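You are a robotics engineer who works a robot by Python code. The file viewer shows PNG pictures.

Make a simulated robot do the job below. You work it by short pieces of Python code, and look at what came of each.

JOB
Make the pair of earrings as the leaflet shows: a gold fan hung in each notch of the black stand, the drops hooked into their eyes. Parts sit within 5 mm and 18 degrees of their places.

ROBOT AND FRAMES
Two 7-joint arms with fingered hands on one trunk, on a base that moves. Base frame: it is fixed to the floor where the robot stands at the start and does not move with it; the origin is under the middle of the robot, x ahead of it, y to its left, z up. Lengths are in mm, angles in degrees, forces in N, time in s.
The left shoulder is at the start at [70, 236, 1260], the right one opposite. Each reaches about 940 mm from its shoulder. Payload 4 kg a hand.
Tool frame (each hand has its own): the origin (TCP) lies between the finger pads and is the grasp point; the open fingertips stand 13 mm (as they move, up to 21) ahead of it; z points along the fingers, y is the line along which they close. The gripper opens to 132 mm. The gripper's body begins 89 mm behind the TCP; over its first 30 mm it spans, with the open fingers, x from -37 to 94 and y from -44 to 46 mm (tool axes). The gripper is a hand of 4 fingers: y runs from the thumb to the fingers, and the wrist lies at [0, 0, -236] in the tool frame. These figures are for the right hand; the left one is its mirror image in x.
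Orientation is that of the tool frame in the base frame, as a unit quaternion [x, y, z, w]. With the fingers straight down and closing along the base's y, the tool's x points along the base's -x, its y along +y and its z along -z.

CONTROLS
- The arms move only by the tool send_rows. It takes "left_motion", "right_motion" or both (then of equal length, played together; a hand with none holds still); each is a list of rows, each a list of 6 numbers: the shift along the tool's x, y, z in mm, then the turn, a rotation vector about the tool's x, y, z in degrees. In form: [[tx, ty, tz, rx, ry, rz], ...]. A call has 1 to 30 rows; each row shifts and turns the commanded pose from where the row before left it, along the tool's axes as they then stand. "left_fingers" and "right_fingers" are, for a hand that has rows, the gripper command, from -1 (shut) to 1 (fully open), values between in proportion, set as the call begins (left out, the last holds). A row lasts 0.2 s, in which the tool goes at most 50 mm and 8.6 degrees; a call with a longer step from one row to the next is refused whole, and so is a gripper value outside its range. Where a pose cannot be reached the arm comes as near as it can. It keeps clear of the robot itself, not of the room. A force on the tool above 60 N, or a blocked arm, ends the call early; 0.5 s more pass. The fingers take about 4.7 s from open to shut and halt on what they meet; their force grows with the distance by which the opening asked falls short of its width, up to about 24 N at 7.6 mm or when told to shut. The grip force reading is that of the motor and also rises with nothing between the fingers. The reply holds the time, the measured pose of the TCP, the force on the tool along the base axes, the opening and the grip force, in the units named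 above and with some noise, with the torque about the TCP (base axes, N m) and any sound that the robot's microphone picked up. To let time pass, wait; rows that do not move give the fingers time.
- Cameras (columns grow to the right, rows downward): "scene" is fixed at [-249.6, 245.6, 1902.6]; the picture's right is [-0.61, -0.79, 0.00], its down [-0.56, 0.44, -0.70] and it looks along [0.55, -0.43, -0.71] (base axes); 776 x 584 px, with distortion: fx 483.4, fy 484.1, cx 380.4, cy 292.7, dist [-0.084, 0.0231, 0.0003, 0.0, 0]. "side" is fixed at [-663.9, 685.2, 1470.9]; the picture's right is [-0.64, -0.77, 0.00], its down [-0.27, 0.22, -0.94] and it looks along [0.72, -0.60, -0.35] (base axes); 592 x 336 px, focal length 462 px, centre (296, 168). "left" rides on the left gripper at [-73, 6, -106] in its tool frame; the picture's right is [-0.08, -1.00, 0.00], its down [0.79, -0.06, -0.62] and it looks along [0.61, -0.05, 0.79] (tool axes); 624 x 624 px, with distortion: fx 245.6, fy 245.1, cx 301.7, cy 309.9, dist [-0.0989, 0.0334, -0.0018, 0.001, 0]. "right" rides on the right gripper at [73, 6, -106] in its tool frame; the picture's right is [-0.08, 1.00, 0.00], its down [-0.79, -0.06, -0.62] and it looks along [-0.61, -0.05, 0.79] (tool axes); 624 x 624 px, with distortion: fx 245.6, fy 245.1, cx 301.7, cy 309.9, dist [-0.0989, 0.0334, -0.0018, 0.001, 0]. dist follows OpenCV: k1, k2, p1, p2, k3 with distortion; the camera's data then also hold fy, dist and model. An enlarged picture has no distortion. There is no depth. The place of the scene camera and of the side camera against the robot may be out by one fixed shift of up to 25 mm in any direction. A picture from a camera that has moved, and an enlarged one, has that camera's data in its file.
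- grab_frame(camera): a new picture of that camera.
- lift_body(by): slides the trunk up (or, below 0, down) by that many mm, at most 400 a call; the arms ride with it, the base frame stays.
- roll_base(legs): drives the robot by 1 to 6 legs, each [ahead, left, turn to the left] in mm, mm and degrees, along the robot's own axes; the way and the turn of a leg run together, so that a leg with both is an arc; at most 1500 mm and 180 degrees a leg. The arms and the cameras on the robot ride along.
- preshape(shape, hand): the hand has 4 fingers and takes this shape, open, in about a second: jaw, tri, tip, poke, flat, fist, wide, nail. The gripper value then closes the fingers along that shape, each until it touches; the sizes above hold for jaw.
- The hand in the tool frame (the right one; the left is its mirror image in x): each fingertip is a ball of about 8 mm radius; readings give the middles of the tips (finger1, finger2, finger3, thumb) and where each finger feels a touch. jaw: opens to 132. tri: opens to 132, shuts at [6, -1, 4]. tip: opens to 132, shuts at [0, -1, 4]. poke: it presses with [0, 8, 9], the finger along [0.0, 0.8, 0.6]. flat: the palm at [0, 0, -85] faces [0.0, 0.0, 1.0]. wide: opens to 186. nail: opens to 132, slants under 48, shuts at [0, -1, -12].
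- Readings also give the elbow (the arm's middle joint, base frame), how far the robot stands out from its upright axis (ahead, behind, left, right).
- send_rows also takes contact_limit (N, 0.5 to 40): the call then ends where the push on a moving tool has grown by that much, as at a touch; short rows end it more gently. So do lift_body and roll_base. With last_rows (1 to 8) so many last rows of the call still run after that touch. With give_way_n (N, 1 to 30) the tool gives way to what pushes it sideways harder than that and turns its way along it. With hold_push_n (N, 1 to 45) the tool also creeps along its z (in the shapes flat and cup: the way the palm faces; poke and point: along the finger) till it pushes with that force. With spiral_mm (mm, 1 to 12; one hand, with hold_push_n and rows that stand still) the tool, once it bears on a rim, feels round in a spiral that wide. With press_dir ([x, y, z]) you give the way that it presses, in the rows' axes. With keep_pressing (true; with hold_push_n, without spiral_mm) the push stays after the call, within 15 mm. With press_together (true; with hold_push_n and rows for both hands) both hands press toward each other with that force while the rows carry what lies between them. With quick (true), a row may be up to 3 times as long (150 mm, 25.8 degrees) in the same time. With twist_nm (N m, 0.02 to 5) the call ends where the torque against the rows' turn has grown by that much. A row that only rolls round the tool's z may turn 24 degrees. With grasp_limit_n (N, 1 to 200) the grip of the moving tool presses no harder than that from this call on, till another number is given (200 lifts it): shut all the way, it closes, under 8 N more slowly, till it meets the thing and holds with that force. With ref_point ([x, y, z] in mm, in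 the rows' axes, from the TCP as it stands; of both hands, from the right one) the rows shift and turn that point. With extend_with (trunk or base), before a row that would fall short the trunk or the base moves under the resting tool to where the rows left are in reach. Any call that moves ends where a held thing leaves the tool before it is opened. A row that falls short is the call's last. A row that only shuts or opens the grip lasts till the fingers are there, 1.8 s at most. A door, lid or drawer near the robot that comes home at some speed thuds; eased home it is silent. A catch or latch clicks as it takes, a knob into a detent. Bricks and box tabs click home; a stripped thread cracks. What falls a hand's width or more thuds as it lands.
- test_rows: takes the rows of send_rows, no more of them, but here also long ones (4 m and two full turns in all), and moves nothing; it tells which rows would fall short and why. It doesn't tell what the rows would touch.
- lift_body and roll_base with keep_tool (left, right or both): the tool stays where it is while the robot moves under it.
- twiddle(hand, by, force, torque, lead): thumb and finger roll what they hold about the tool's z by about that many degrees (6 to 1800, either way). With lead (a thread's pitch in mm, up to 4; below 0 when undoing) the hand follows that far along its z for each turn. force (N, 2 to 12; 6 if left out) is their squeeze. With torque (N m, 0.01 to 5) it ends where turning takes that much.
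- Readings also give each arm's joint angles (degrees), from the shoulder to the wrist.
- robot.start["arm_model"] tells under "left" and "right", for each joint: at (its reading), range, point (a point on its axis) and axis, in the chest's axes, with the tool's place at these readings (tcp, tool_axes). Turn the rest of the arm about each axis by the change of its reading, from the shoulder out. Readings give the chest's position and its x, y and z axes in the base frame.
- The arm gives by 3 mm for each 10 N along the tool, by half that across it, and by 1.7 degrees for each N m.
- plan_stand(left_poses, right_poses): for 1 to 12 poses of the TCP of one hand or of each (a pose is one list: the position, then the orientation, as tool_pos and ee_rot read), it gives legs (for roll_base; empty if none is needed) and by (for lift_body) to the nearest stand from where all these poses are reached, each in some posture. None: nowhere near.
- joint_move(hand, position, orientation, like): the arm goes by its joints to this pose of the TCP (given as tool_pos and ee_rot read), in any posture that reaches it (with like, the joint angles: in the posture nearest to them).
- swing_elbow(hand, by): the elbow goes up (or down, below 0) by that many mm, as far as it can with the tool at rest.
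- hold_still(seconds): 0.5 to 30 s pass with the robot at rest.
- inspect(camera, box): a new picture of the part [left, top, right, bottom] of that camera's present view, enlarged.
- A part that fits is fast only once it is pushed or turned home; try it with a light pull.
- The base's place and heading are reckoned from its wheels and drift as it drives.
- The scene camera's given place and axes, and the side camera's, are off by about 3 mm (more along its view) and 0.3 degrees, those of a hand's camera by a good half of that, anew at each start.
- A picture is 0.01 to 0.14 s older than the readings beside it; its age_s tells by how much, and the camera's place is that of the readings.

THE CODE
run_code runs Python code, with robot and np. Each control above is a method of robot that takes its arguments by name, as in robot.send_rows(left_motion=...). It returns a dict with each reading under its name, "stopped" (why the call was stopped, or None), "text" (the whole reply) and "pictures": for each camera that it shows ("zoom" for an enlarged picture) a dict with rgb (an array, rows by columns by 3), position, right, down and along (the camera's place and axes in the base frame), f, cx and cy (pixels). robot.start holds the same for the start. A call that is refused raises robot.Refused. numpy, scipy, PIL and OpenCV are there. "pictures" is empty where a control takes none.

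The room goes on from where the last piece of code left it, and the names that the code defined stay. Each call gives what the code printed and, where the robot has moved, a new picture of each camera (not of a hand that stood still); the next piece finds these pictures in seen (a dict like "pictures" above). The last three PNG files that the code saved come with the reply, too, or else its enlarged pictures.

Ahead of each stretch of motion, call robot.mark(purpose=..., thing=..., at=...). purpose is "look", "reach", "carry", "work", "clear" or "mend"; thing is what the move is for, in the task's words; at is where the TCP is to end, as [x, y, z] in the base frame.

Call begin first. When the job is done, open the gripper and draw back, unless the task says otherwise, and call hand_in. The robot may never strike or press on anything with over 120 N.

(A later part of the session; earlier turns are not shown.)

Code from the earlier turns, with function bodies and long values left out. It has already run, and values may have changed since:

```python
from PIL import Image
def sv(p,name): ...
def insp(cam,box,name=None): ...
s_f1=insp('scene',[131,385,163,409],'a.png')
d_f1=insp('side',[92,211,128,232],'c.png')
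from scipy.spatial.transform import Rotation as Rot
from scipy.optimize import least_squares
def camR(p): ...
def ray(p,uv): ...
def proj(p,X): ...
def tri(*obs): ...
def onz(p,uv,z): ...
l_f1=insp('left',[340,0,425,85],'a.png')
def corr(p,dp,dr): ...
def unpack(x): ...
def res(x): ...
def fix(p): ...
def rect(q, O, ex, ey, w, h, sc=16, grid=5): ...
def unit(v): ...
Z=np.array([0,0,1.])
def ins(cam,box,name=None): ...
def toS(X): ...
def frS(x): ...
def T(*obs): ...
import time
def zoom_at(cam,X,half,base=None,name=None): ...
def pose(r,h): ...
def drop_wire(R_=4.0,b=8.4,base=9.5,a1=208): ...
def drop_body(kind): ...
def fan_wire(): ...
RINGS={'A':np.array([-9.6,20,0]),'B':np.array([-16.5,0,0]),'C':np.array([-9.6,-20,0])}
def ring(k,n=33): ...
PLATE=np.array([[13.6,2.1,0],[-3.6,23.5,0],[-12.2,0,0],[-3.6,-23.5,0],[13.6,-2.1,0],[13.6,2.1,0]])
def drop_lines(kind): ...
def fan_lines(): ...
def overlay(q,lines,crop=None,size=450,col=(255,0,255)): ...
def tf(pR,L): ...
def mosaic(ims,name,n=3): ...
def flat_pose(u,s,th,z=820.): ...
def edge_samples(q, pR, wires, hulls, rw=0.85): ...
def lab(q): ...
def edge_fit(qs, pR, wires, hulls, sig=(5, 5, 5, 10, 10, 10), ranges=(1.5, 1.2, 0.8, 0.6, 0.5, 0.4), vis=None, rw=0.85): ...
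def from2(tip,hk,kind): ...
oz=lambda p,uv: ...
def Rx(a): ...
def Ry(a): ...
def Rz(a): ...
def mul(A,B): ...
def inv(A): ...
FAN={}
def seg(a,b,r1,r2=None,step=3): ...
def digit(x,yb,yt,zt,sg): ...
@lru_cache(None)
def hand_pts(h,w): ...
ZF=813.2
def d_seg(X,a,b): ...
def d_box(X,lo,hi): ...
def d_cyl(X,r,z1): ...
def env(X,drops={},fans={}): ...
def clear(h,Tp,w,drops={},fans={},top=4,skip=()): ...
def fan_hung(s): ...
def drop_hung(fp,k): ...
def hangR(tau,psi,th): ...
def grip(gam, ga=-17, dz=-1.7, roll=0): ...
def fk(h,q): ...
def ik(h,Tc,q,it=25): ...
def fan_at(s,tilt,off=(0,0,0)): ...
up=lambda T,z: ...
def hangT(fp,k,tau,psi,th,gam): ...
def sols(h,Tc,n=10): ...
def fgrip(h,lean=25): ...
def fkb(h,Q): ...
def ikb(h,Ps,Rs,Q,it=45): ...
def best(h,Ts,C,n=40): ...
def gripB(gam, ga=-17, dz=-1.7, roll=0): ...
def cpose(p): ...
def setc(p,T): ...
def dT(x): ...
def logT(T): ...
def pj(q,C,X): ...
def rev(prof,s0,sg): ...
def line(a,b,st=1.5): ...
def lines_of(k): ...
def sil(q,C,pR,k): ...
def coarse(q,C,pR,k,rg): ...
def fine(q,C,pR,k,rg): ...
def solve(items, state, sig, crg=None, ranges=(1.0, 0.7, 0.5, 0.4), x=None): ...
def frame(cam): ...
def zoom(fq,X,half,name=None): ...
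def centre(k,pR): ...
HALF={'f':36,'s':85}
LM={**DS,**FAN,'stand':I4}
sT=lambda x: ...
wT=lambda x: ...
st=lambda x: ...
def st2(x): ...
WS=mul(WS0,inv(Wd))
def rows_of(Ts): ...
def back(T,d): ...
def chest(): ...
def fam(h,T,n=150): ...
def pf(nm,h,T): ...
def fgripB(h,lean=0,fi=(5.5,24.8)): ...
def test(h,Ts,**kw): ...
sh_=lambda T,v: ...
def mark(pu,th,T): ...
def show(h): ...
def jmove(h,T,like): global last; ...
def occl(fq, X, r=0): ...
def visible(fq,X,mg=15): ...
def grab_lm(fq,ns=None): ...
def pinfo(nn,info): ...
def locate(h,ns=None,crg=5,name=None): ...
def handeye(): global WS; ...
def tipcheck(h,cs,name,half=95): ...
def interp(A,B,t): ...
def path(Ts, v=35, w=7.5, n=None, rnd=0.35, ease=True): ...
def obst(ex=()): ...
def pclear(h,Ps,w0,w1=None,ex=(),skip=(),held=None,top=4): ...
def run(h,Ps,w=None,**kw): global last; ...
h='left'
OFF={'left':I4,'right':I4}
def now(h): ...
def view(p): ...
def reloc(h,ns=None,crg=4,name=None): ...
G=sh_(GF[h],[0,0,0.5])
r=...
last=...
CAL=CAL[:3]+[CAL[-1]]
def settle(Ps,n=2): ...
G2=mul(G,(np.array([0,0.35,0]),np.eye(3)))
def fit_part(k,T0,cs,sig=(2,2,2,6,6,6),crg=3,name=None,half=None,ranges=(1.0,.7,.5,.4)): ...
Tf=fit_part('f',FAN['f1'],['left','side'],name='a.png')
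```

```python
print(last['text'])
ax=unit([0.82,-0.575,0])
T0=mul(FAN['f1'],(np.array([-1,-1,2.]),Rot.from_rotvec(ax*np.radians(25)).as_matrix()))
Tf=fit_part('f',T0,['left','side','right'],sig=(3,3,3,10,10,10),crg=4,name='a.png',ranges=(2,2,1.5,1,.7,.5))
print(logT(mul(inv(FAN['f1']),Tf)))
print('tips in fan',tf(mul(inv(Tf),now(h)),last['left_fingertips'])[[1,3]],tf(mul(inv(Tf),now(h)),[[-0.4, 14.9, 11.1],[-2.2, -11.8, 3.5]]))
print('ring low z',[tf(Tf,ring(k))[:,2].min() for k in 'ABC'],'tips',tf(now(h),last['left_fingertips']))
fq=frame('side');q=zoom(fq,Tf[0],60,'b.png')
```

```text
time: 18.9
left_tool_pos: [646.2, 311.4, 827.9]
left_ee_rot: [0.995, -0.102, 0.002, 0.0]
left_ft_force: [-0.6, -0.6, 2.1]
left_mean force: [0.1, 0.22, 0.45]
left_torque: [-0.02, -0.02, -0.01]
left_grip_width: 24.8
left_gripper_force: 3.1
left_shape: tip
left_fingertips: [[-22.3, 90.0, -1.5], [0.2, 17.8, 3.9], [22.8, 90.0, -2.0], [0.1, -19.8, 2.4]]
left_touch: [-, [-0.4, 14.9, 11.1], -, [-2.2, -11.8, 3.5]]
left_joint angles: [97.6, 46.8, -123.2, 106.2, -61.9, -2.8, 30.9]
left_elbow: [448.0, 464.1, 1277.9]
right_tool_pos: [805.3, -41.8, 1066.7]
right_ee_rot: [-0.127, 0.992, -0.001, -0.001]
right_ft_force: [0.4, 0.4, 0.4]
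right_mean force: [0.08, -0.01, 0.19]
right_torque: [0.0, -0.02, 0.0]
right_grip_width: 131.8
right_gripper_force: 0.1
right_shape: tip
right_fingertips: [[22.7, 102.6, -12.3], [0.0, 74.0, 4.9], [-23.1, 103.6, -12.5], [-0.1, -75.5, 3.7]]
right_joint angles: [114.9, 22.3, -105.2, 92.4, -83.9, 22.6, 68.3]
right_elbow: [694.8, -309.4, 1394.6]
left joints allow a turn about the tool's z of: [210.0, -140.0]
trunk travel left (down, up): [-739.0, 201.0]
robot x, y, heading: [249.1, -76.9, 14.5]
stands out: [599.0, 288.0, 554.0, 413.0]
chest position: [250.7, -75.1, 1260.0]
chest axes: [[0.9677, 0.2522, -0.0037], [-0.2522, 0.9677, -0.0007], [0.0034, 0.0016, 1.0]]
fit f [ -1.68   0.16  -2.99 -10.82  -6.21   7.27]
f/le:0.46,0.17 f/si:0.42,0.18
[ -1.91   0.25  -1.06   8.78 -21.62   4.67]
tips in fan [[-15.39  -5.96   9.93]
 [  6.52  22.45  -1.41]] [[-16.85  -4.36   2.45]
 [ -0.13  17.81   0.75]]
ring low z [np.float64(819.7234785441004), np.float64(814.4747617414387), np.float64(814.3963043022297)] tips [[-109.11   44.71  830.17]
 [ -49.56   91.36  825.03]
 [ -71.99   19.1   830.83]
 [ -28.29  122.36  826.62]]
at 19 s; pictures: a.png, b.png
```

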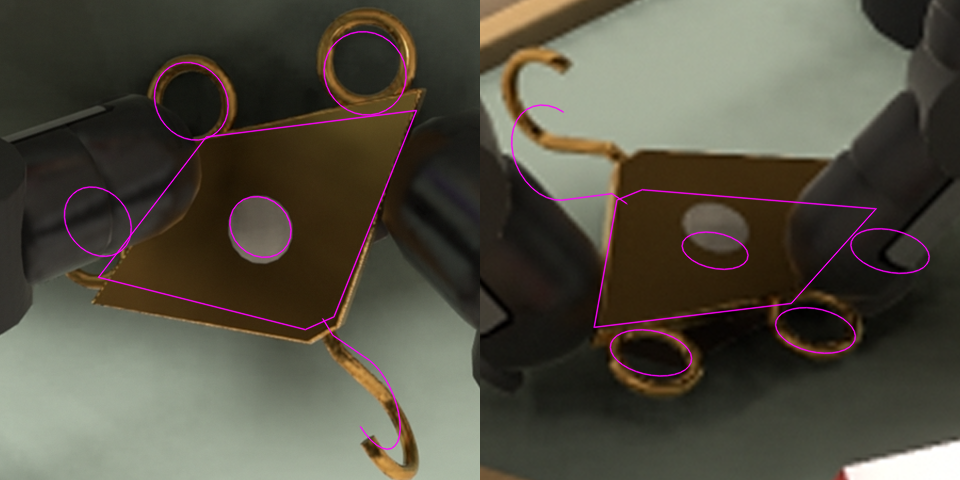

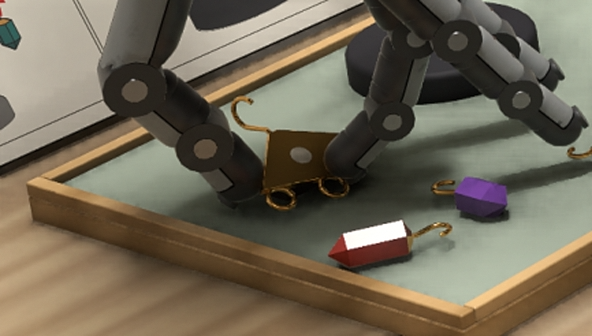

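```python
def pnp(T0,obs):
    s=least_squares(lambda x:np.concatenate([proj(q,tf(mul(T0,dT(x)),[X]))[0]-uv for q,X,uv in obs]),np.zeros(6));print('pnp rms',np.sqrt(np.mean(s.fun**2)));return mul(T0,dT(s.x))
fl=frame('left')
T0=pnp(FAN['f1'],[(q,[25.8,0,6],(249,102)),(q,RINGS['A'],(282,200)),(q,RINGS['B'],(335,188)),(q,[0,0,1.5],(301,155)),(fl,RINGS['A'],(321,266)),(fl,[0,0,1.5],(299,301)),(fl,[25.8,0,6],(323,343)),(fl,[-3.6,-23.5,1.3],(264,314))])
Tf=fit_part('f',T0,['left','side'],crg=1.5,name='a.png')
print(logT(mul(inv(FAN['f1']),Tf)))
print('tips in fan',tf(mul(inv(Tf),now(h)),last['left_fingertips'])[[1,3]],tf(mul(inv(Tf),now(h)),[[-0.4, 14.9, 11.1],[-2.2, -11.8, 3.5]]))
print('ring low z',[tf(Tf,ring(k))[:,2].min() for k in 'ABC'])
# the block under the fan
for p,uv,z in ((l_f1,(186,331),822.2),(l_f1,(356,254),822.2),(s_f1,(360,374),ZF),(s_f1,(467,275),ZF),(d_f1,(262,231),ZF)):
    print(tf(inv(FAN['f1']),[onz(view(p),uv,z)]))
print(tri((view(s_f1),(360,374)),(view(d_f1),(262,231))))
```

```text
pnp rms 1.1039385495941514
fit f [ 0.27 -0.58 -0.38  1.22  0.5  -1.06]
f/le:0.76,0.07 f/si:0.69,0.06
[ -4.1    1.48   3.47   1.42 -34.22   7.24]
tips in fan [[-14.44  -7.52   7.35]
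 [  7.36  20.49  -5.15]] [[-17.22  -4.87   0.58]
 [  0.86  16.09  -2.15]]
ring low z [np.float64(818.7200868276469), np.float64(815.1062521292611), np.float64(819.2749529832499)]
[[ 8.46 11.12 -1.36]]
[[  8.07 -11.93  -1.37]]
[[ -5.44  11.57 -10.33]]
[[ -6.04 -11.8  -10.34]]
[[ -4.22   9.69 -10.34]]
(array([-37.41, 111.36, 814.93]), array([0.12, 0.12]))
at 19 s; pictures: a.png
```

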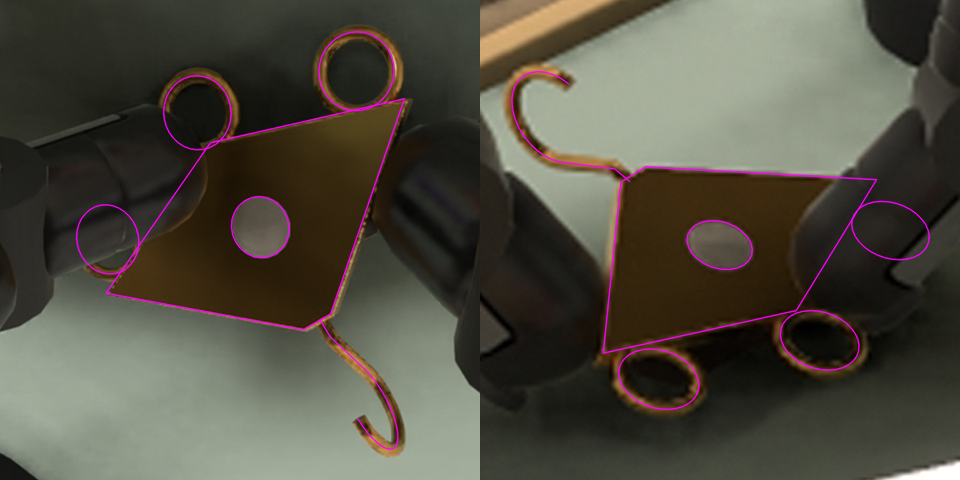

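```python
ZF=814.3
mark('mend','left gold fan',now(h))
run(h,settle([now(h)],5),44)
print(last['left_fingertips'])
reloc('left',['r1','purple','t3'])
Tf=fit_part('f',mul(FAN['f1'],dT([-2,1.5,0,0,0,6])),['left','side'],sig=(3,3,1,3,3,10),crg=4,name='a.png',ranges=(2,1.5,1,.7,.5))
print(logT(mul(inv(FAN['f1']),Tf)))
print('tips in fan',tf(mul(inv(Tf),now(h)),last['left_fingertips'])[[1,3]])
def profile(h,c,name=None,x0=0):
    T=now(h);fq=frame(c);q=zoom(fq,tf(T,[0,0,-5]),50);im=rect(q,tf(T,[x0,0,0]),T[1][:,1],-T[1][:,2],110,60,10,grid=5)
    if name: Image.fromarray(im).save(name)
    return im
profile(h,'side','b.png');print(tf(inv(now(h)),frame('side')['position']))
```

```text
left t 21.0 stop None pos [-38.93 105.72 828.47] w 44.5 gf 0.0 F [ 1.01 -0.43  0.5 ] q [  98.   47. -123.  106.  -62.   -3.   31.] tips [0.1, 30.1, 5.1] [-0.4, -30.9, 3.0]
['left_mean force: [-0.03, 0.01, 0.48]', 'right_mean force: [-0.24, 0.0, -0.01]', "left joints allow a turn about the tool's z of: [210.0, -140.0]"]
  err [ 0.8  -0.06  0.5   0.11 -0.01  0.  ]
[[-22.7, 95.8, -5.0], [0.1, 30.1, 5.1], [23.2, 100.8, -10.7], [-0.4, -30.9, 3.0]]
locate left [ 0.79 -0.6  -0.52  0.08 -0.17  0.06]
r1/le:0.93,0.09 purple/le:0.89,0.06 t3/le:0.97,0.03
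  tcp shift [-0.62  0.83 -0.07] total [-0.46  0.09  0.74]
fit f [0.1  0.29 0.13 0.15 0.15 1.1 ]
f/le:0.97,0.09 f/si:0.93,0.07
[-1.93  1.8   0.13  0.14  0.15  7.1 ]
tips in fan [[-26.46 -16.26  -0.42]
 [ 13.95  29.44   1.75]]
[-1358.03   -85.78  -631.96]
at 21 s; pictures: scene, left, side, a.png, b.png
```

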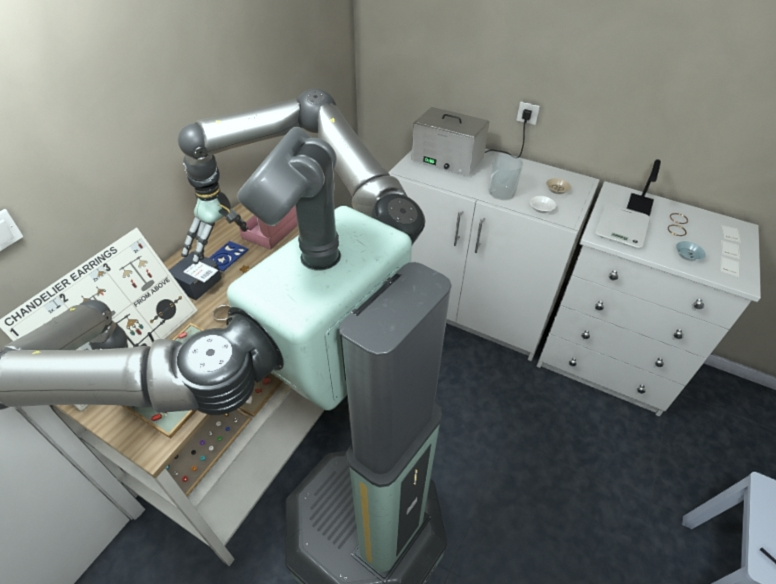

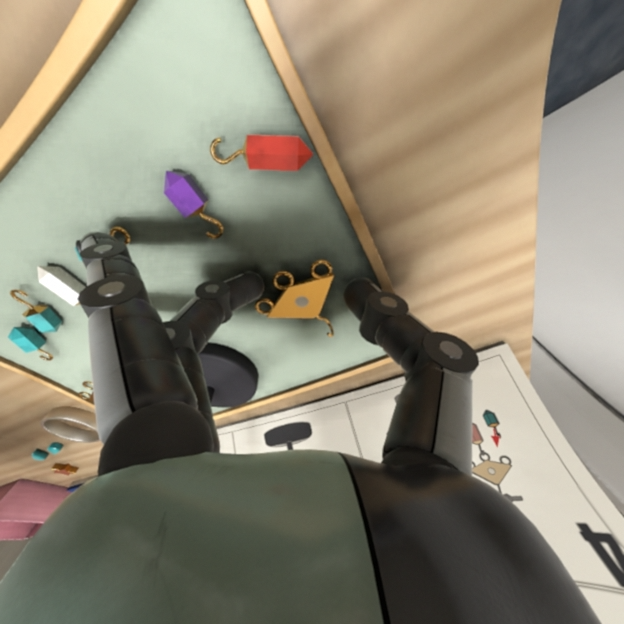

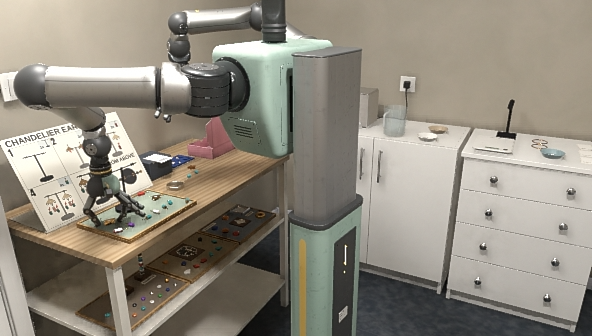

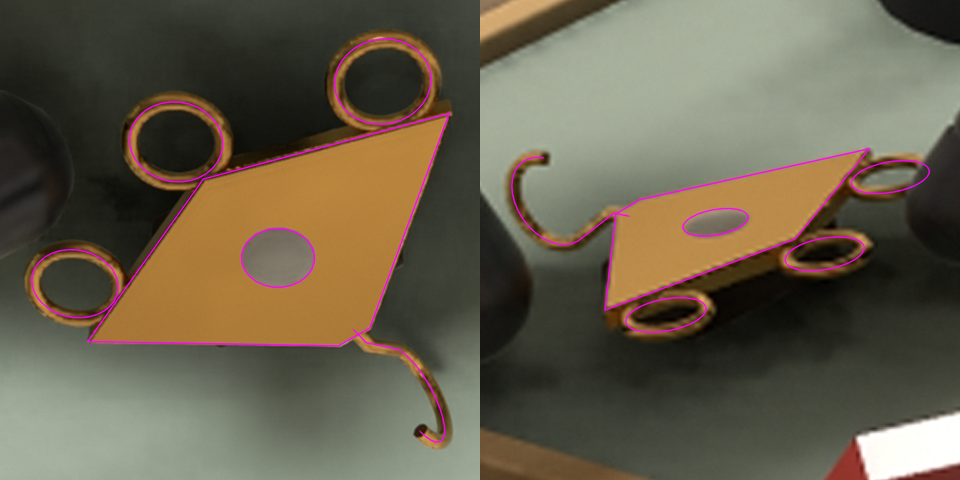

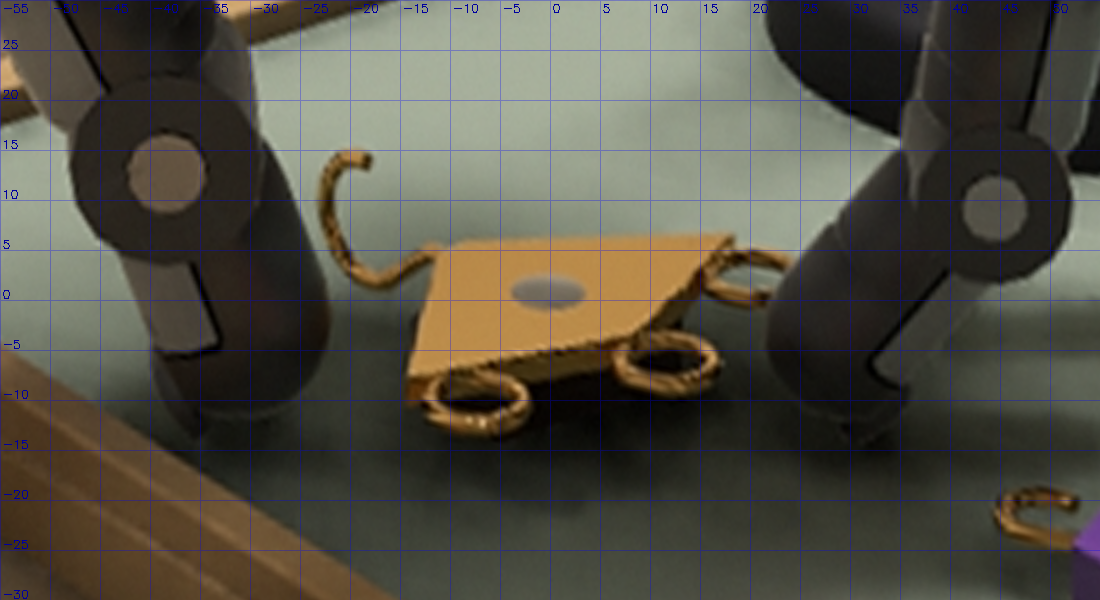

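```python
FAN['f1']=LM['f1']=Tf
def fgripC(h,ang=42,lat=0.7,zt=3.4):
    m=1 if h=='left' else -1;a=np.radians(ang);e=np.array([np.cos(a),np.sin(a),0]);n=np.array([np.sin(a),-np.cos(a),0])
    o=RINGS['B']+lat*n;t0=8-np.sqrt(13.45**2-lat**2);en=unit([21.4,17.2,0]);t1=((PLATE[0]-o)@en+9)/(e@en)-9
    c=(o+e*(t0+t1)/2)*[1,m,1];y=-e*[1,m,1];print('width',t1-t0)
    return c+[0,0,zt],np.array([np.cross(y,-Z),y,-Z]).T
G=mul(FAN['f1'],fgripC(h));print(logT(mul(inv(now(h)),G)))
Ps=path([now(h),G],v=3,w=3);print(pclear(h,Ps,44,35,ex=['f1'],top=6))
run(h,settle(Ps,3),35,contact_limit=3)
reloc('left',['r1','purple','t3','f1'])
print('tips in fan',tf(mul(inv(Tf),now(h)),last['left_fingertips'])[[1,3]],logT(mul(inv(G),now(h))))
profile(h,'side','b.png');zoom(frame('left'),Tf[0],42,'a.png');
```

```text
width 30.22248309687611
[-1.64  1.8   1.31 -0.08 -0.21  6.04]
[(-0.2, 'finger', 'floor', 4), (0.3, 'thumb', 'floor', 4), (4.3, 'thumb', 'rim', 0), (6.1, 'spare', 't1', 0), (9.1, 'finger', 'table', 4), (9.6, 'thumb', 'table', 4)]
left t 22.8 stop None pos [-41.59 106.87 827.  ] w 33.7 gf 0.0 F [-0.13  0.71  1.  ] q [  98.   47. -124.  106.  -61.   -3.   25.] tips [0.1, 25.3, 5.0] [-0.1, -26.7, 3.8]
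['left_mean force: [-0.46, -0.19, 0.93]', 'left_touch: [-, -, -, [-0.5, -29.4, 14.8]]', 'right_mean force: [0.18, -0.23, 0.07]', "left joints allow a turn about the tool's z of: [200.0, -150.0]"]
  err [-0.32 -0.87  0.08 -0.16  0.14 -0.14]
locate left [-1.13 -1.52 -0.09 -0.85  0.15  0.42]
r1/le:0.72,0.08 purple/le:0.85,0.1 f1/le:0.62,0.17
  tcp shift [-0.16 -0.8   0.24] total [-0.61 -0.7   0.97]
tips in fan [[-27.35 -11.01  -1.57]
 [ 11.2   23.87  -0.12]] [ 0.08 -0.16 -0.15  0.28  0.96  0.1 ]
at 23 s; pictures: scene, left, side, b.png, a.png
```

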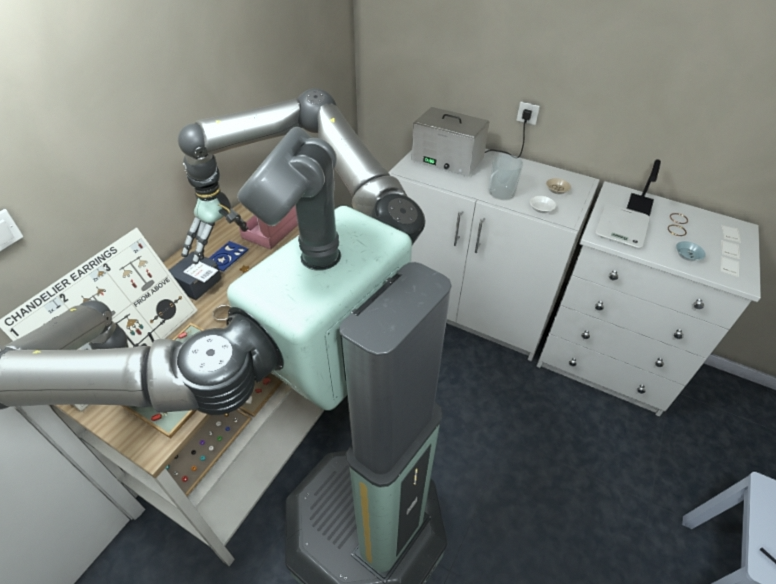

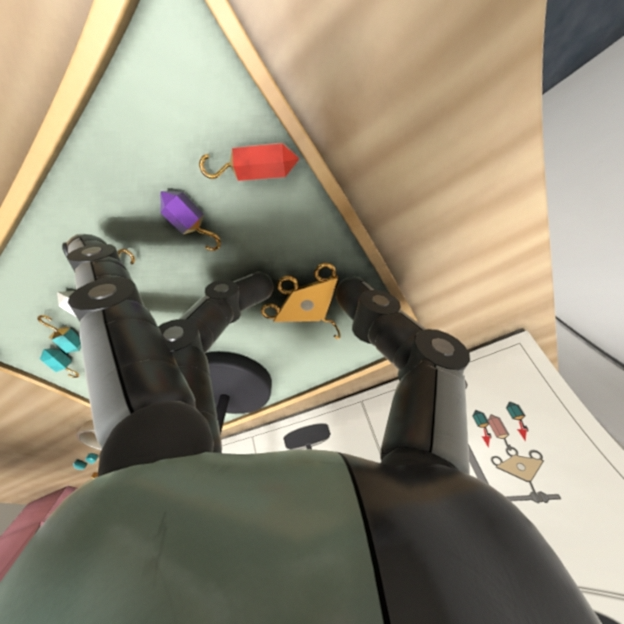

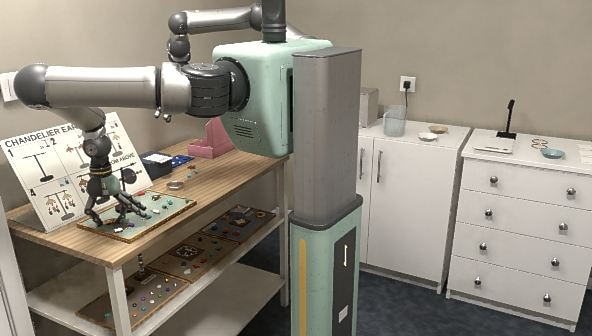

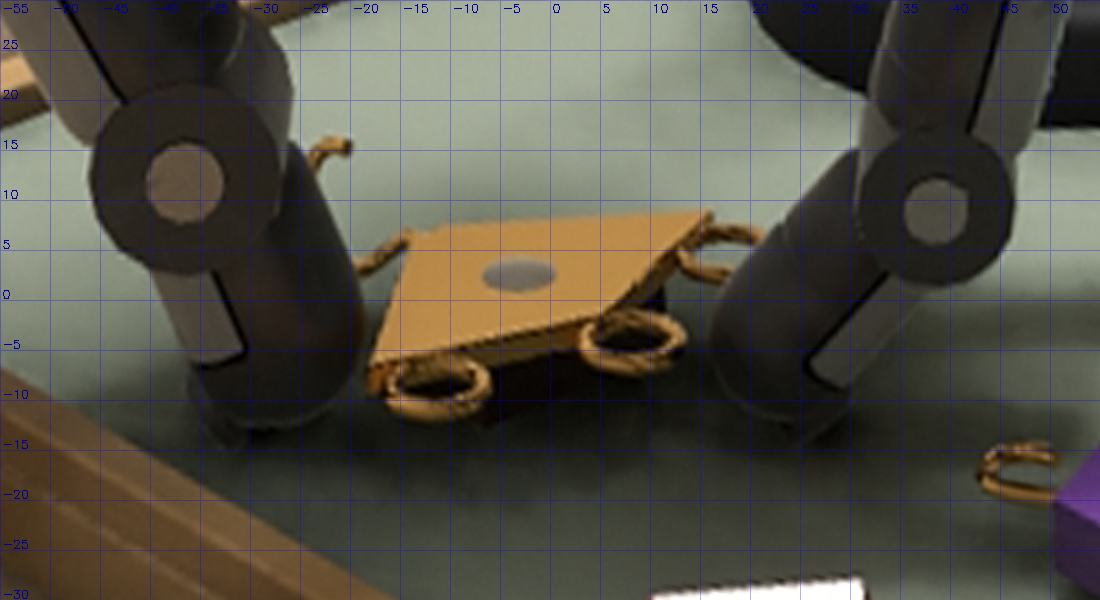

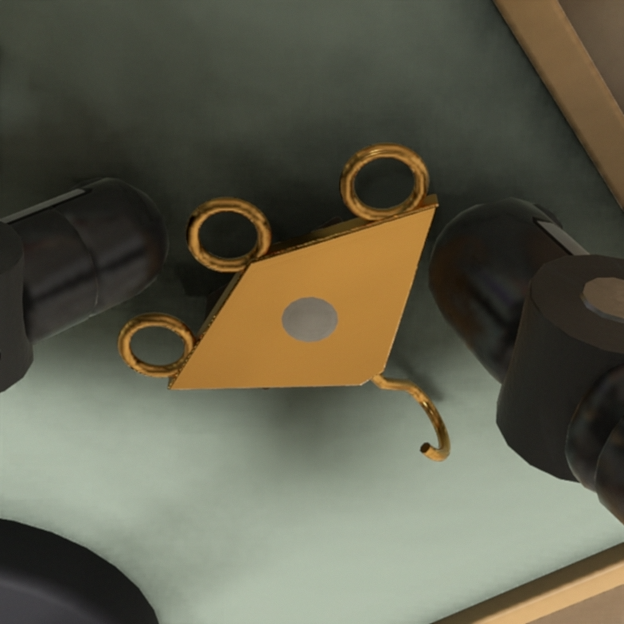

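```python
def rel_tips(h,T): return tf(mul(inv(T),now(h)),last[h+'_fingertips'])[[1,3]]
reloc('left',['r1','purple','t3','t2'])
Tf=fit_part('f',FAN['f1'],['left','side'],crg=2);print(rel_tips(h,Tf))
run(h,settle([now(h),mul(now(h),dT([0,-0.8,-0.4,0,0,0]))],3),28,grasp_limit_n=5)
Tf2=fit_part('f',Tf,['left','side'],crg=3,name='a.png');print(rel_tips(h,Tf2),last['left_fingertips'])
profile(h,'side','b.png');
```

```text
locate left [ 0.27  2.28 -1.7   0.72  0.61 -0.27]
r1/le:0.97,0.08 purple/le:0.94,0.04
  tcp shift [0.42 1.67 1.85] total [-0.19  0.97  2.82]
fit f [ 1.78  1.19 -0.27  0.59  0.17 -0.73]
f/le:0.82,0.14 f/si:0.77,0.09
[[-28.21 -11.08   0.47]
 [  9.53  24.69   1.9 ]]
left t 24.3 stop None pos [-41.28 107.84 828.99] w 23.7 gf 0.3 F [ 0.29 -0.34  1.5 ] q [  98.   47. -124.  106.  -61.   -3.   25.] tips [0.2, 18.4, 5.0] [-0.8, -22.1, 3.6]
['left_mean force: [0.1, 0.14, 0.74]', 'left_touch: [-, [0.6, 14.0, 8.9], -, [-1.3, -20.6, 10.2]]', 'right_mean force: [0.21, 0.03, -0.01]', "left joints allow a turn about the tool's z of: [200.0, -150.0]"]
  err [-0.03  0.7   0.5  -0.11  0.02 -0.  ]
fit f [-4.22  1.   -2.26 -1.63  0.3  -3.21]
f/le:0.41,0.08 f/si:0.35,0.1
[[-18.42  -8.47   2.38]
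 [  8.74  21.52   4.84]] [[-22.8, 96.4, -6.8], [0.2, 18.4, 5.0], [23.2, 92.7, -4.3], [-0.8, -22.1, 3.6]]
at 24 s; pictures: scene, left, side, a.png, b.png
```

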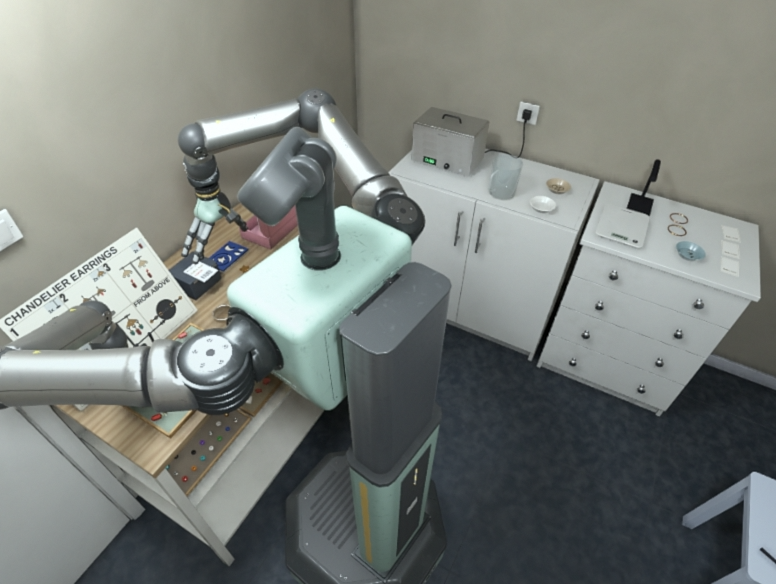

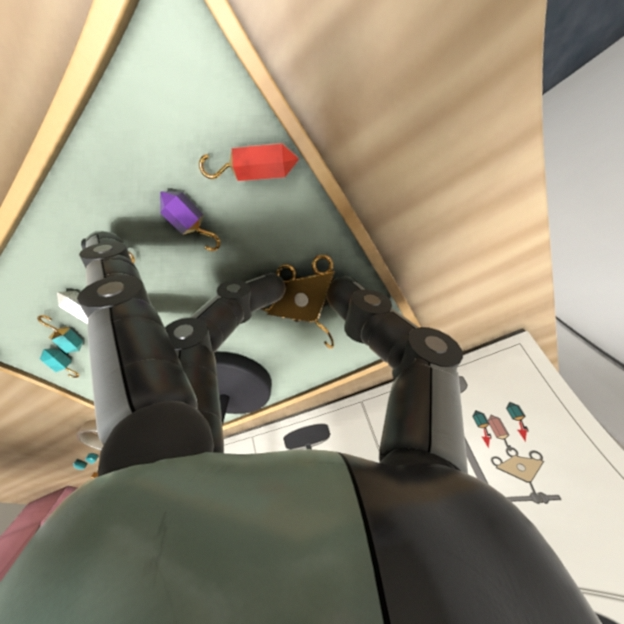

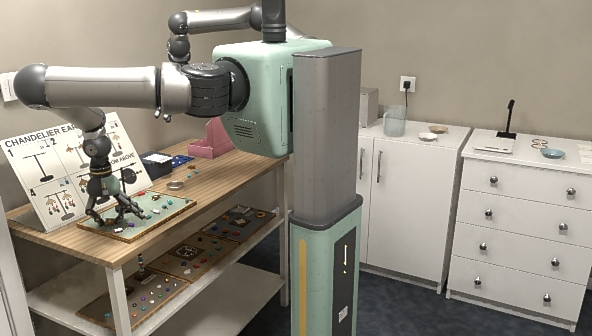

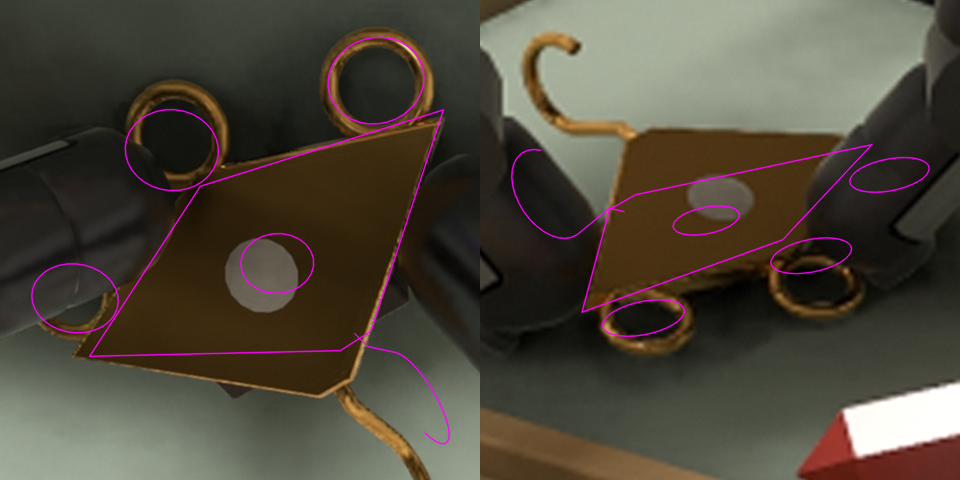

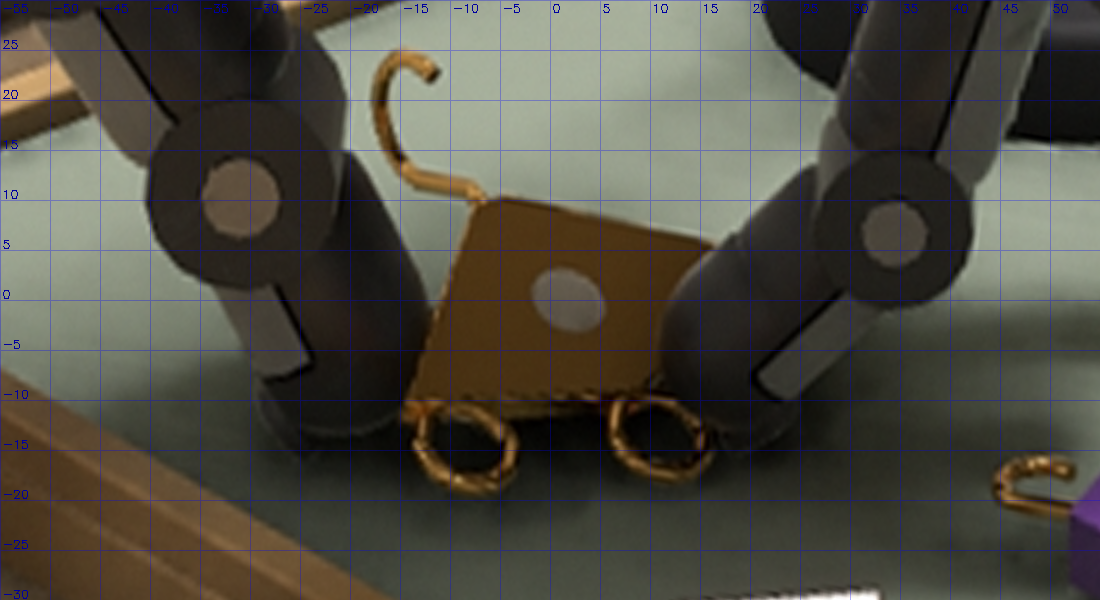

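```python
OFF['left']=(np.array([-0.3,0.2,0.9]),np.eye(3))
mark('mend','left gold fan',sh_(now(h),[0,0,16]))
N=now(h)
run(h,[N,N,N,N,N]+path([N,sh_(N,[0,0,16])],v=10)[1:],46)
last=robot.preshape(shape='nail',hand='left');show(h);print(last['left_fingertips'])
reloc('left',['r1','purple','t3','t2','t1','white','t4'])
Tf=fit_part('f',mul(FAN['f1'],dT([-1,0,0,0,0,0])),['left','side'],sig=(3,3,1,3,3,10),crg=5,name='a.png',ranges=(2,1.5,1,.7,.5));print(Tf[0],logT(Tf)[3:])
```

```text
left t 27.3 stop None pos [-40.98 107.99 842.47] w 47.6 gf 0.1 F [-1.25 -0.12 -0.4 ] q [  99.   48. -123.  108.  -63.   -2.   26.] tips [-0.5, 31.0, 5.0] [-1.2, -33.5, 2.4]
["left joints allow a turn about the tool's z of: [200.0, -150.0]"]
  err [-0.28 -0.97  0.6   0.    0.    0.  ]
left t 28.2 stop None pos [-40.68 108.19 842.37] w 131.4 gf 0.0 F [ 0.31 -0.56  0.7 ] q [  99.   48. -123.  108.  -63.   -2.   26.] tips [0.1, 72.2, 5.1] [0.1, -72.2, 5.1]
[[-22.8, 100.7, -11.4], [0.1, 72.2, 5.1], [21.9, 103.3, -11.7], [0.1, -72.2, 5.1]]
locate left [-0.6   1.22  0.39  0.21  0.14 -0.04]
r1/le:0.94,0.07 purple/le:0.91,0.09 t1/le:0.78,0.05
  tcp shift [ 0.48 -0.69  0.17] total [ 0.18 -0.49  1.07]
fit f [ 0.09 -4.18 -7.39 -2.85 -4.98 -3.06]
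f/le:0.32,0.15 f/si:0.58,0.17
[-32.79  96.97 816.27] [-2.41 -5.11  4.14]
at 28 s; pictures: scene, left, side, a.png
```

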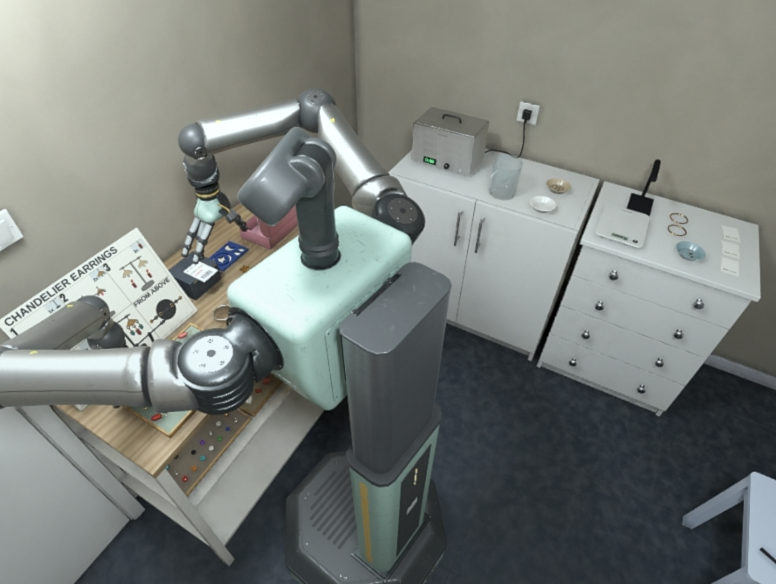

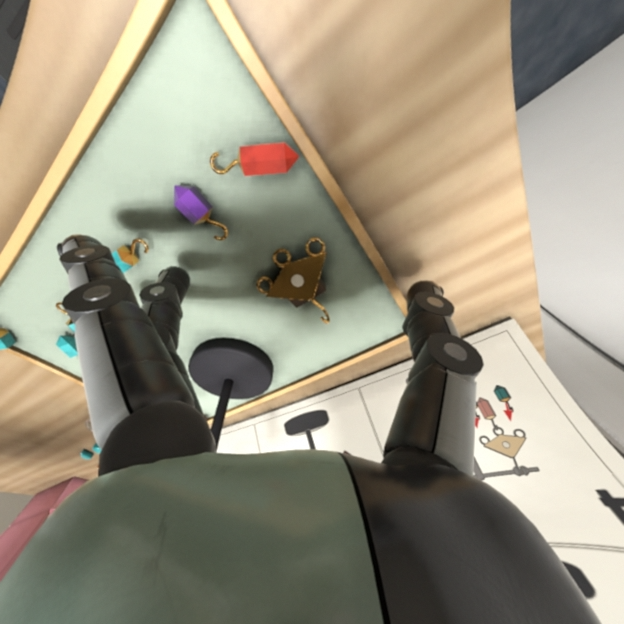

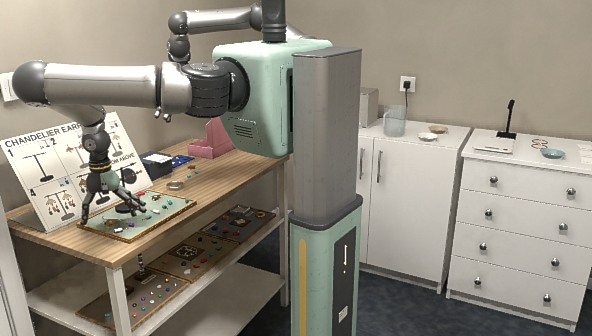

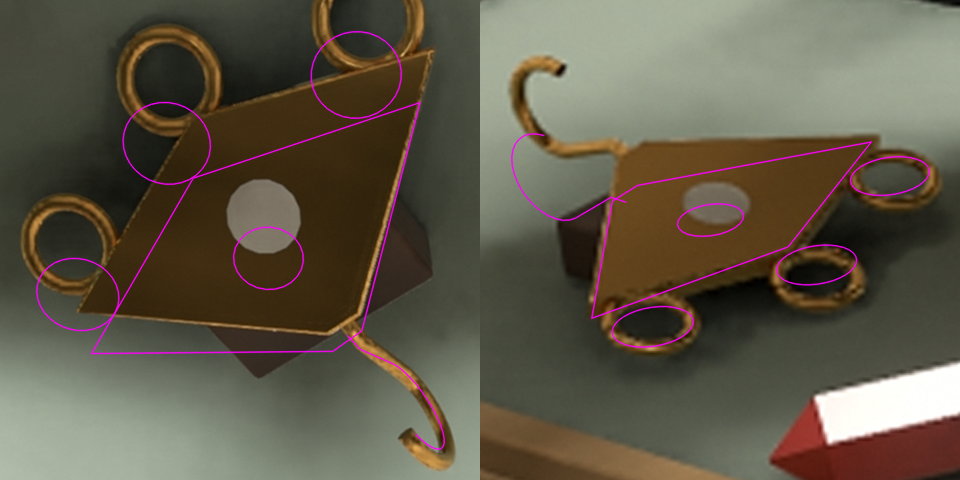

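```python
fl=frame('left')
T0=pnp(mul(FAN['f1'],dT([-8,0,0,0,-22,0])),[(fl,RINGS['A'],(315,247)),(fl,RINGS['B'],(281.5,257)),(fl,RINGS['C'],(265,284)),(fl,[0,0,1.5],(297,281)),(fl,[25.8,0,6],(323,316))])
o,d=fl['position'],unit(T0[0]-fl['position']);T0=(o+d*(823-o[2])/d[2],T0[1])
Tf=fit_part('f',T0,['left','side','right'],crg=3,name='a.png',ranges=(1.5,1,.7,.5));print(Tf[0],logT(Tf)[3:],[tf(Tf,ring(k))[:,2].min()-.85 for k in 'ABC'])
FAN['f1']=LM['f1']=Tf
```

```text
pnp rms 0.4464994018324563
fit f [ 0.2  -0.74 -0.13 -5.44 -6.52  0.32]
f/le:0.98,0.09 f/si:0.96,0.1
[-39.95 102.05 822.87] [ -0.39 -21.03   3.14] [np.float64(816.5992872195128), np.float64(814.4569958929935), np.float64(817.2624427191604)]
at 28 s; pictures: a.png
```

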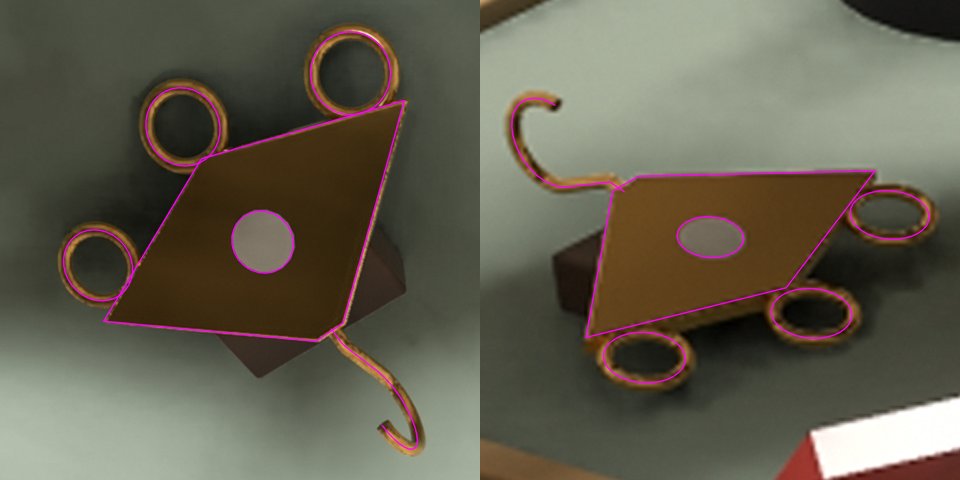

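```python
run(h,settle([now(h)],9),48)
if abs(last['left_grip_width']-48)>3: last=robot.hold_still(seconds=1.0);show(h)
print(last['left_fingertips'])
def profile(h,c,name=None,x0=0,z0=-25,W=150,H=100,sc=8):
    T=now(h);fq=frame(c);q=zoom(fq,tf(T,[0,0,z0]),H/2+5);im=rect(q,tf(T,[x0,0,z0]),T[1][:,1],-T[1][:,2],W,H,sc,grid=5)
    if name: Image.fromarray(im).save(name)
profile(h,'side','b.png');zoom(frame('left'),tf(now(h),[0,0,-8]),50,'a.png');
```

```text
left t 32.0 stop None pos [-40.24 107.41 842.54] w 48.6 gf 0.1 F [-0.03  0.45 -0.4 ] q [  99.   48. -123.  108.  -63.   -2.   26.] tips [0.7, 31.5, -11.5] [-0.3, -33.7, -12.6]
['left_mean force: [-0.04, -0.08, -0.01]', 'right_mean force: [0.15, -0.08, -0.09]', "left joints allow a turn about the tool's z of: [200.0, -150.0]"]
  err [0.03 0.1  0.   0.   0.   0.  ]
[[-23.3, 103.2, -12.1], [0.7, 31.5, -11.5], [22.7, 101.9, -11.6], [-0.3, -33.7, -12.6]]
at 32 s; pictures: scene, left, side, b.png, a.png
```

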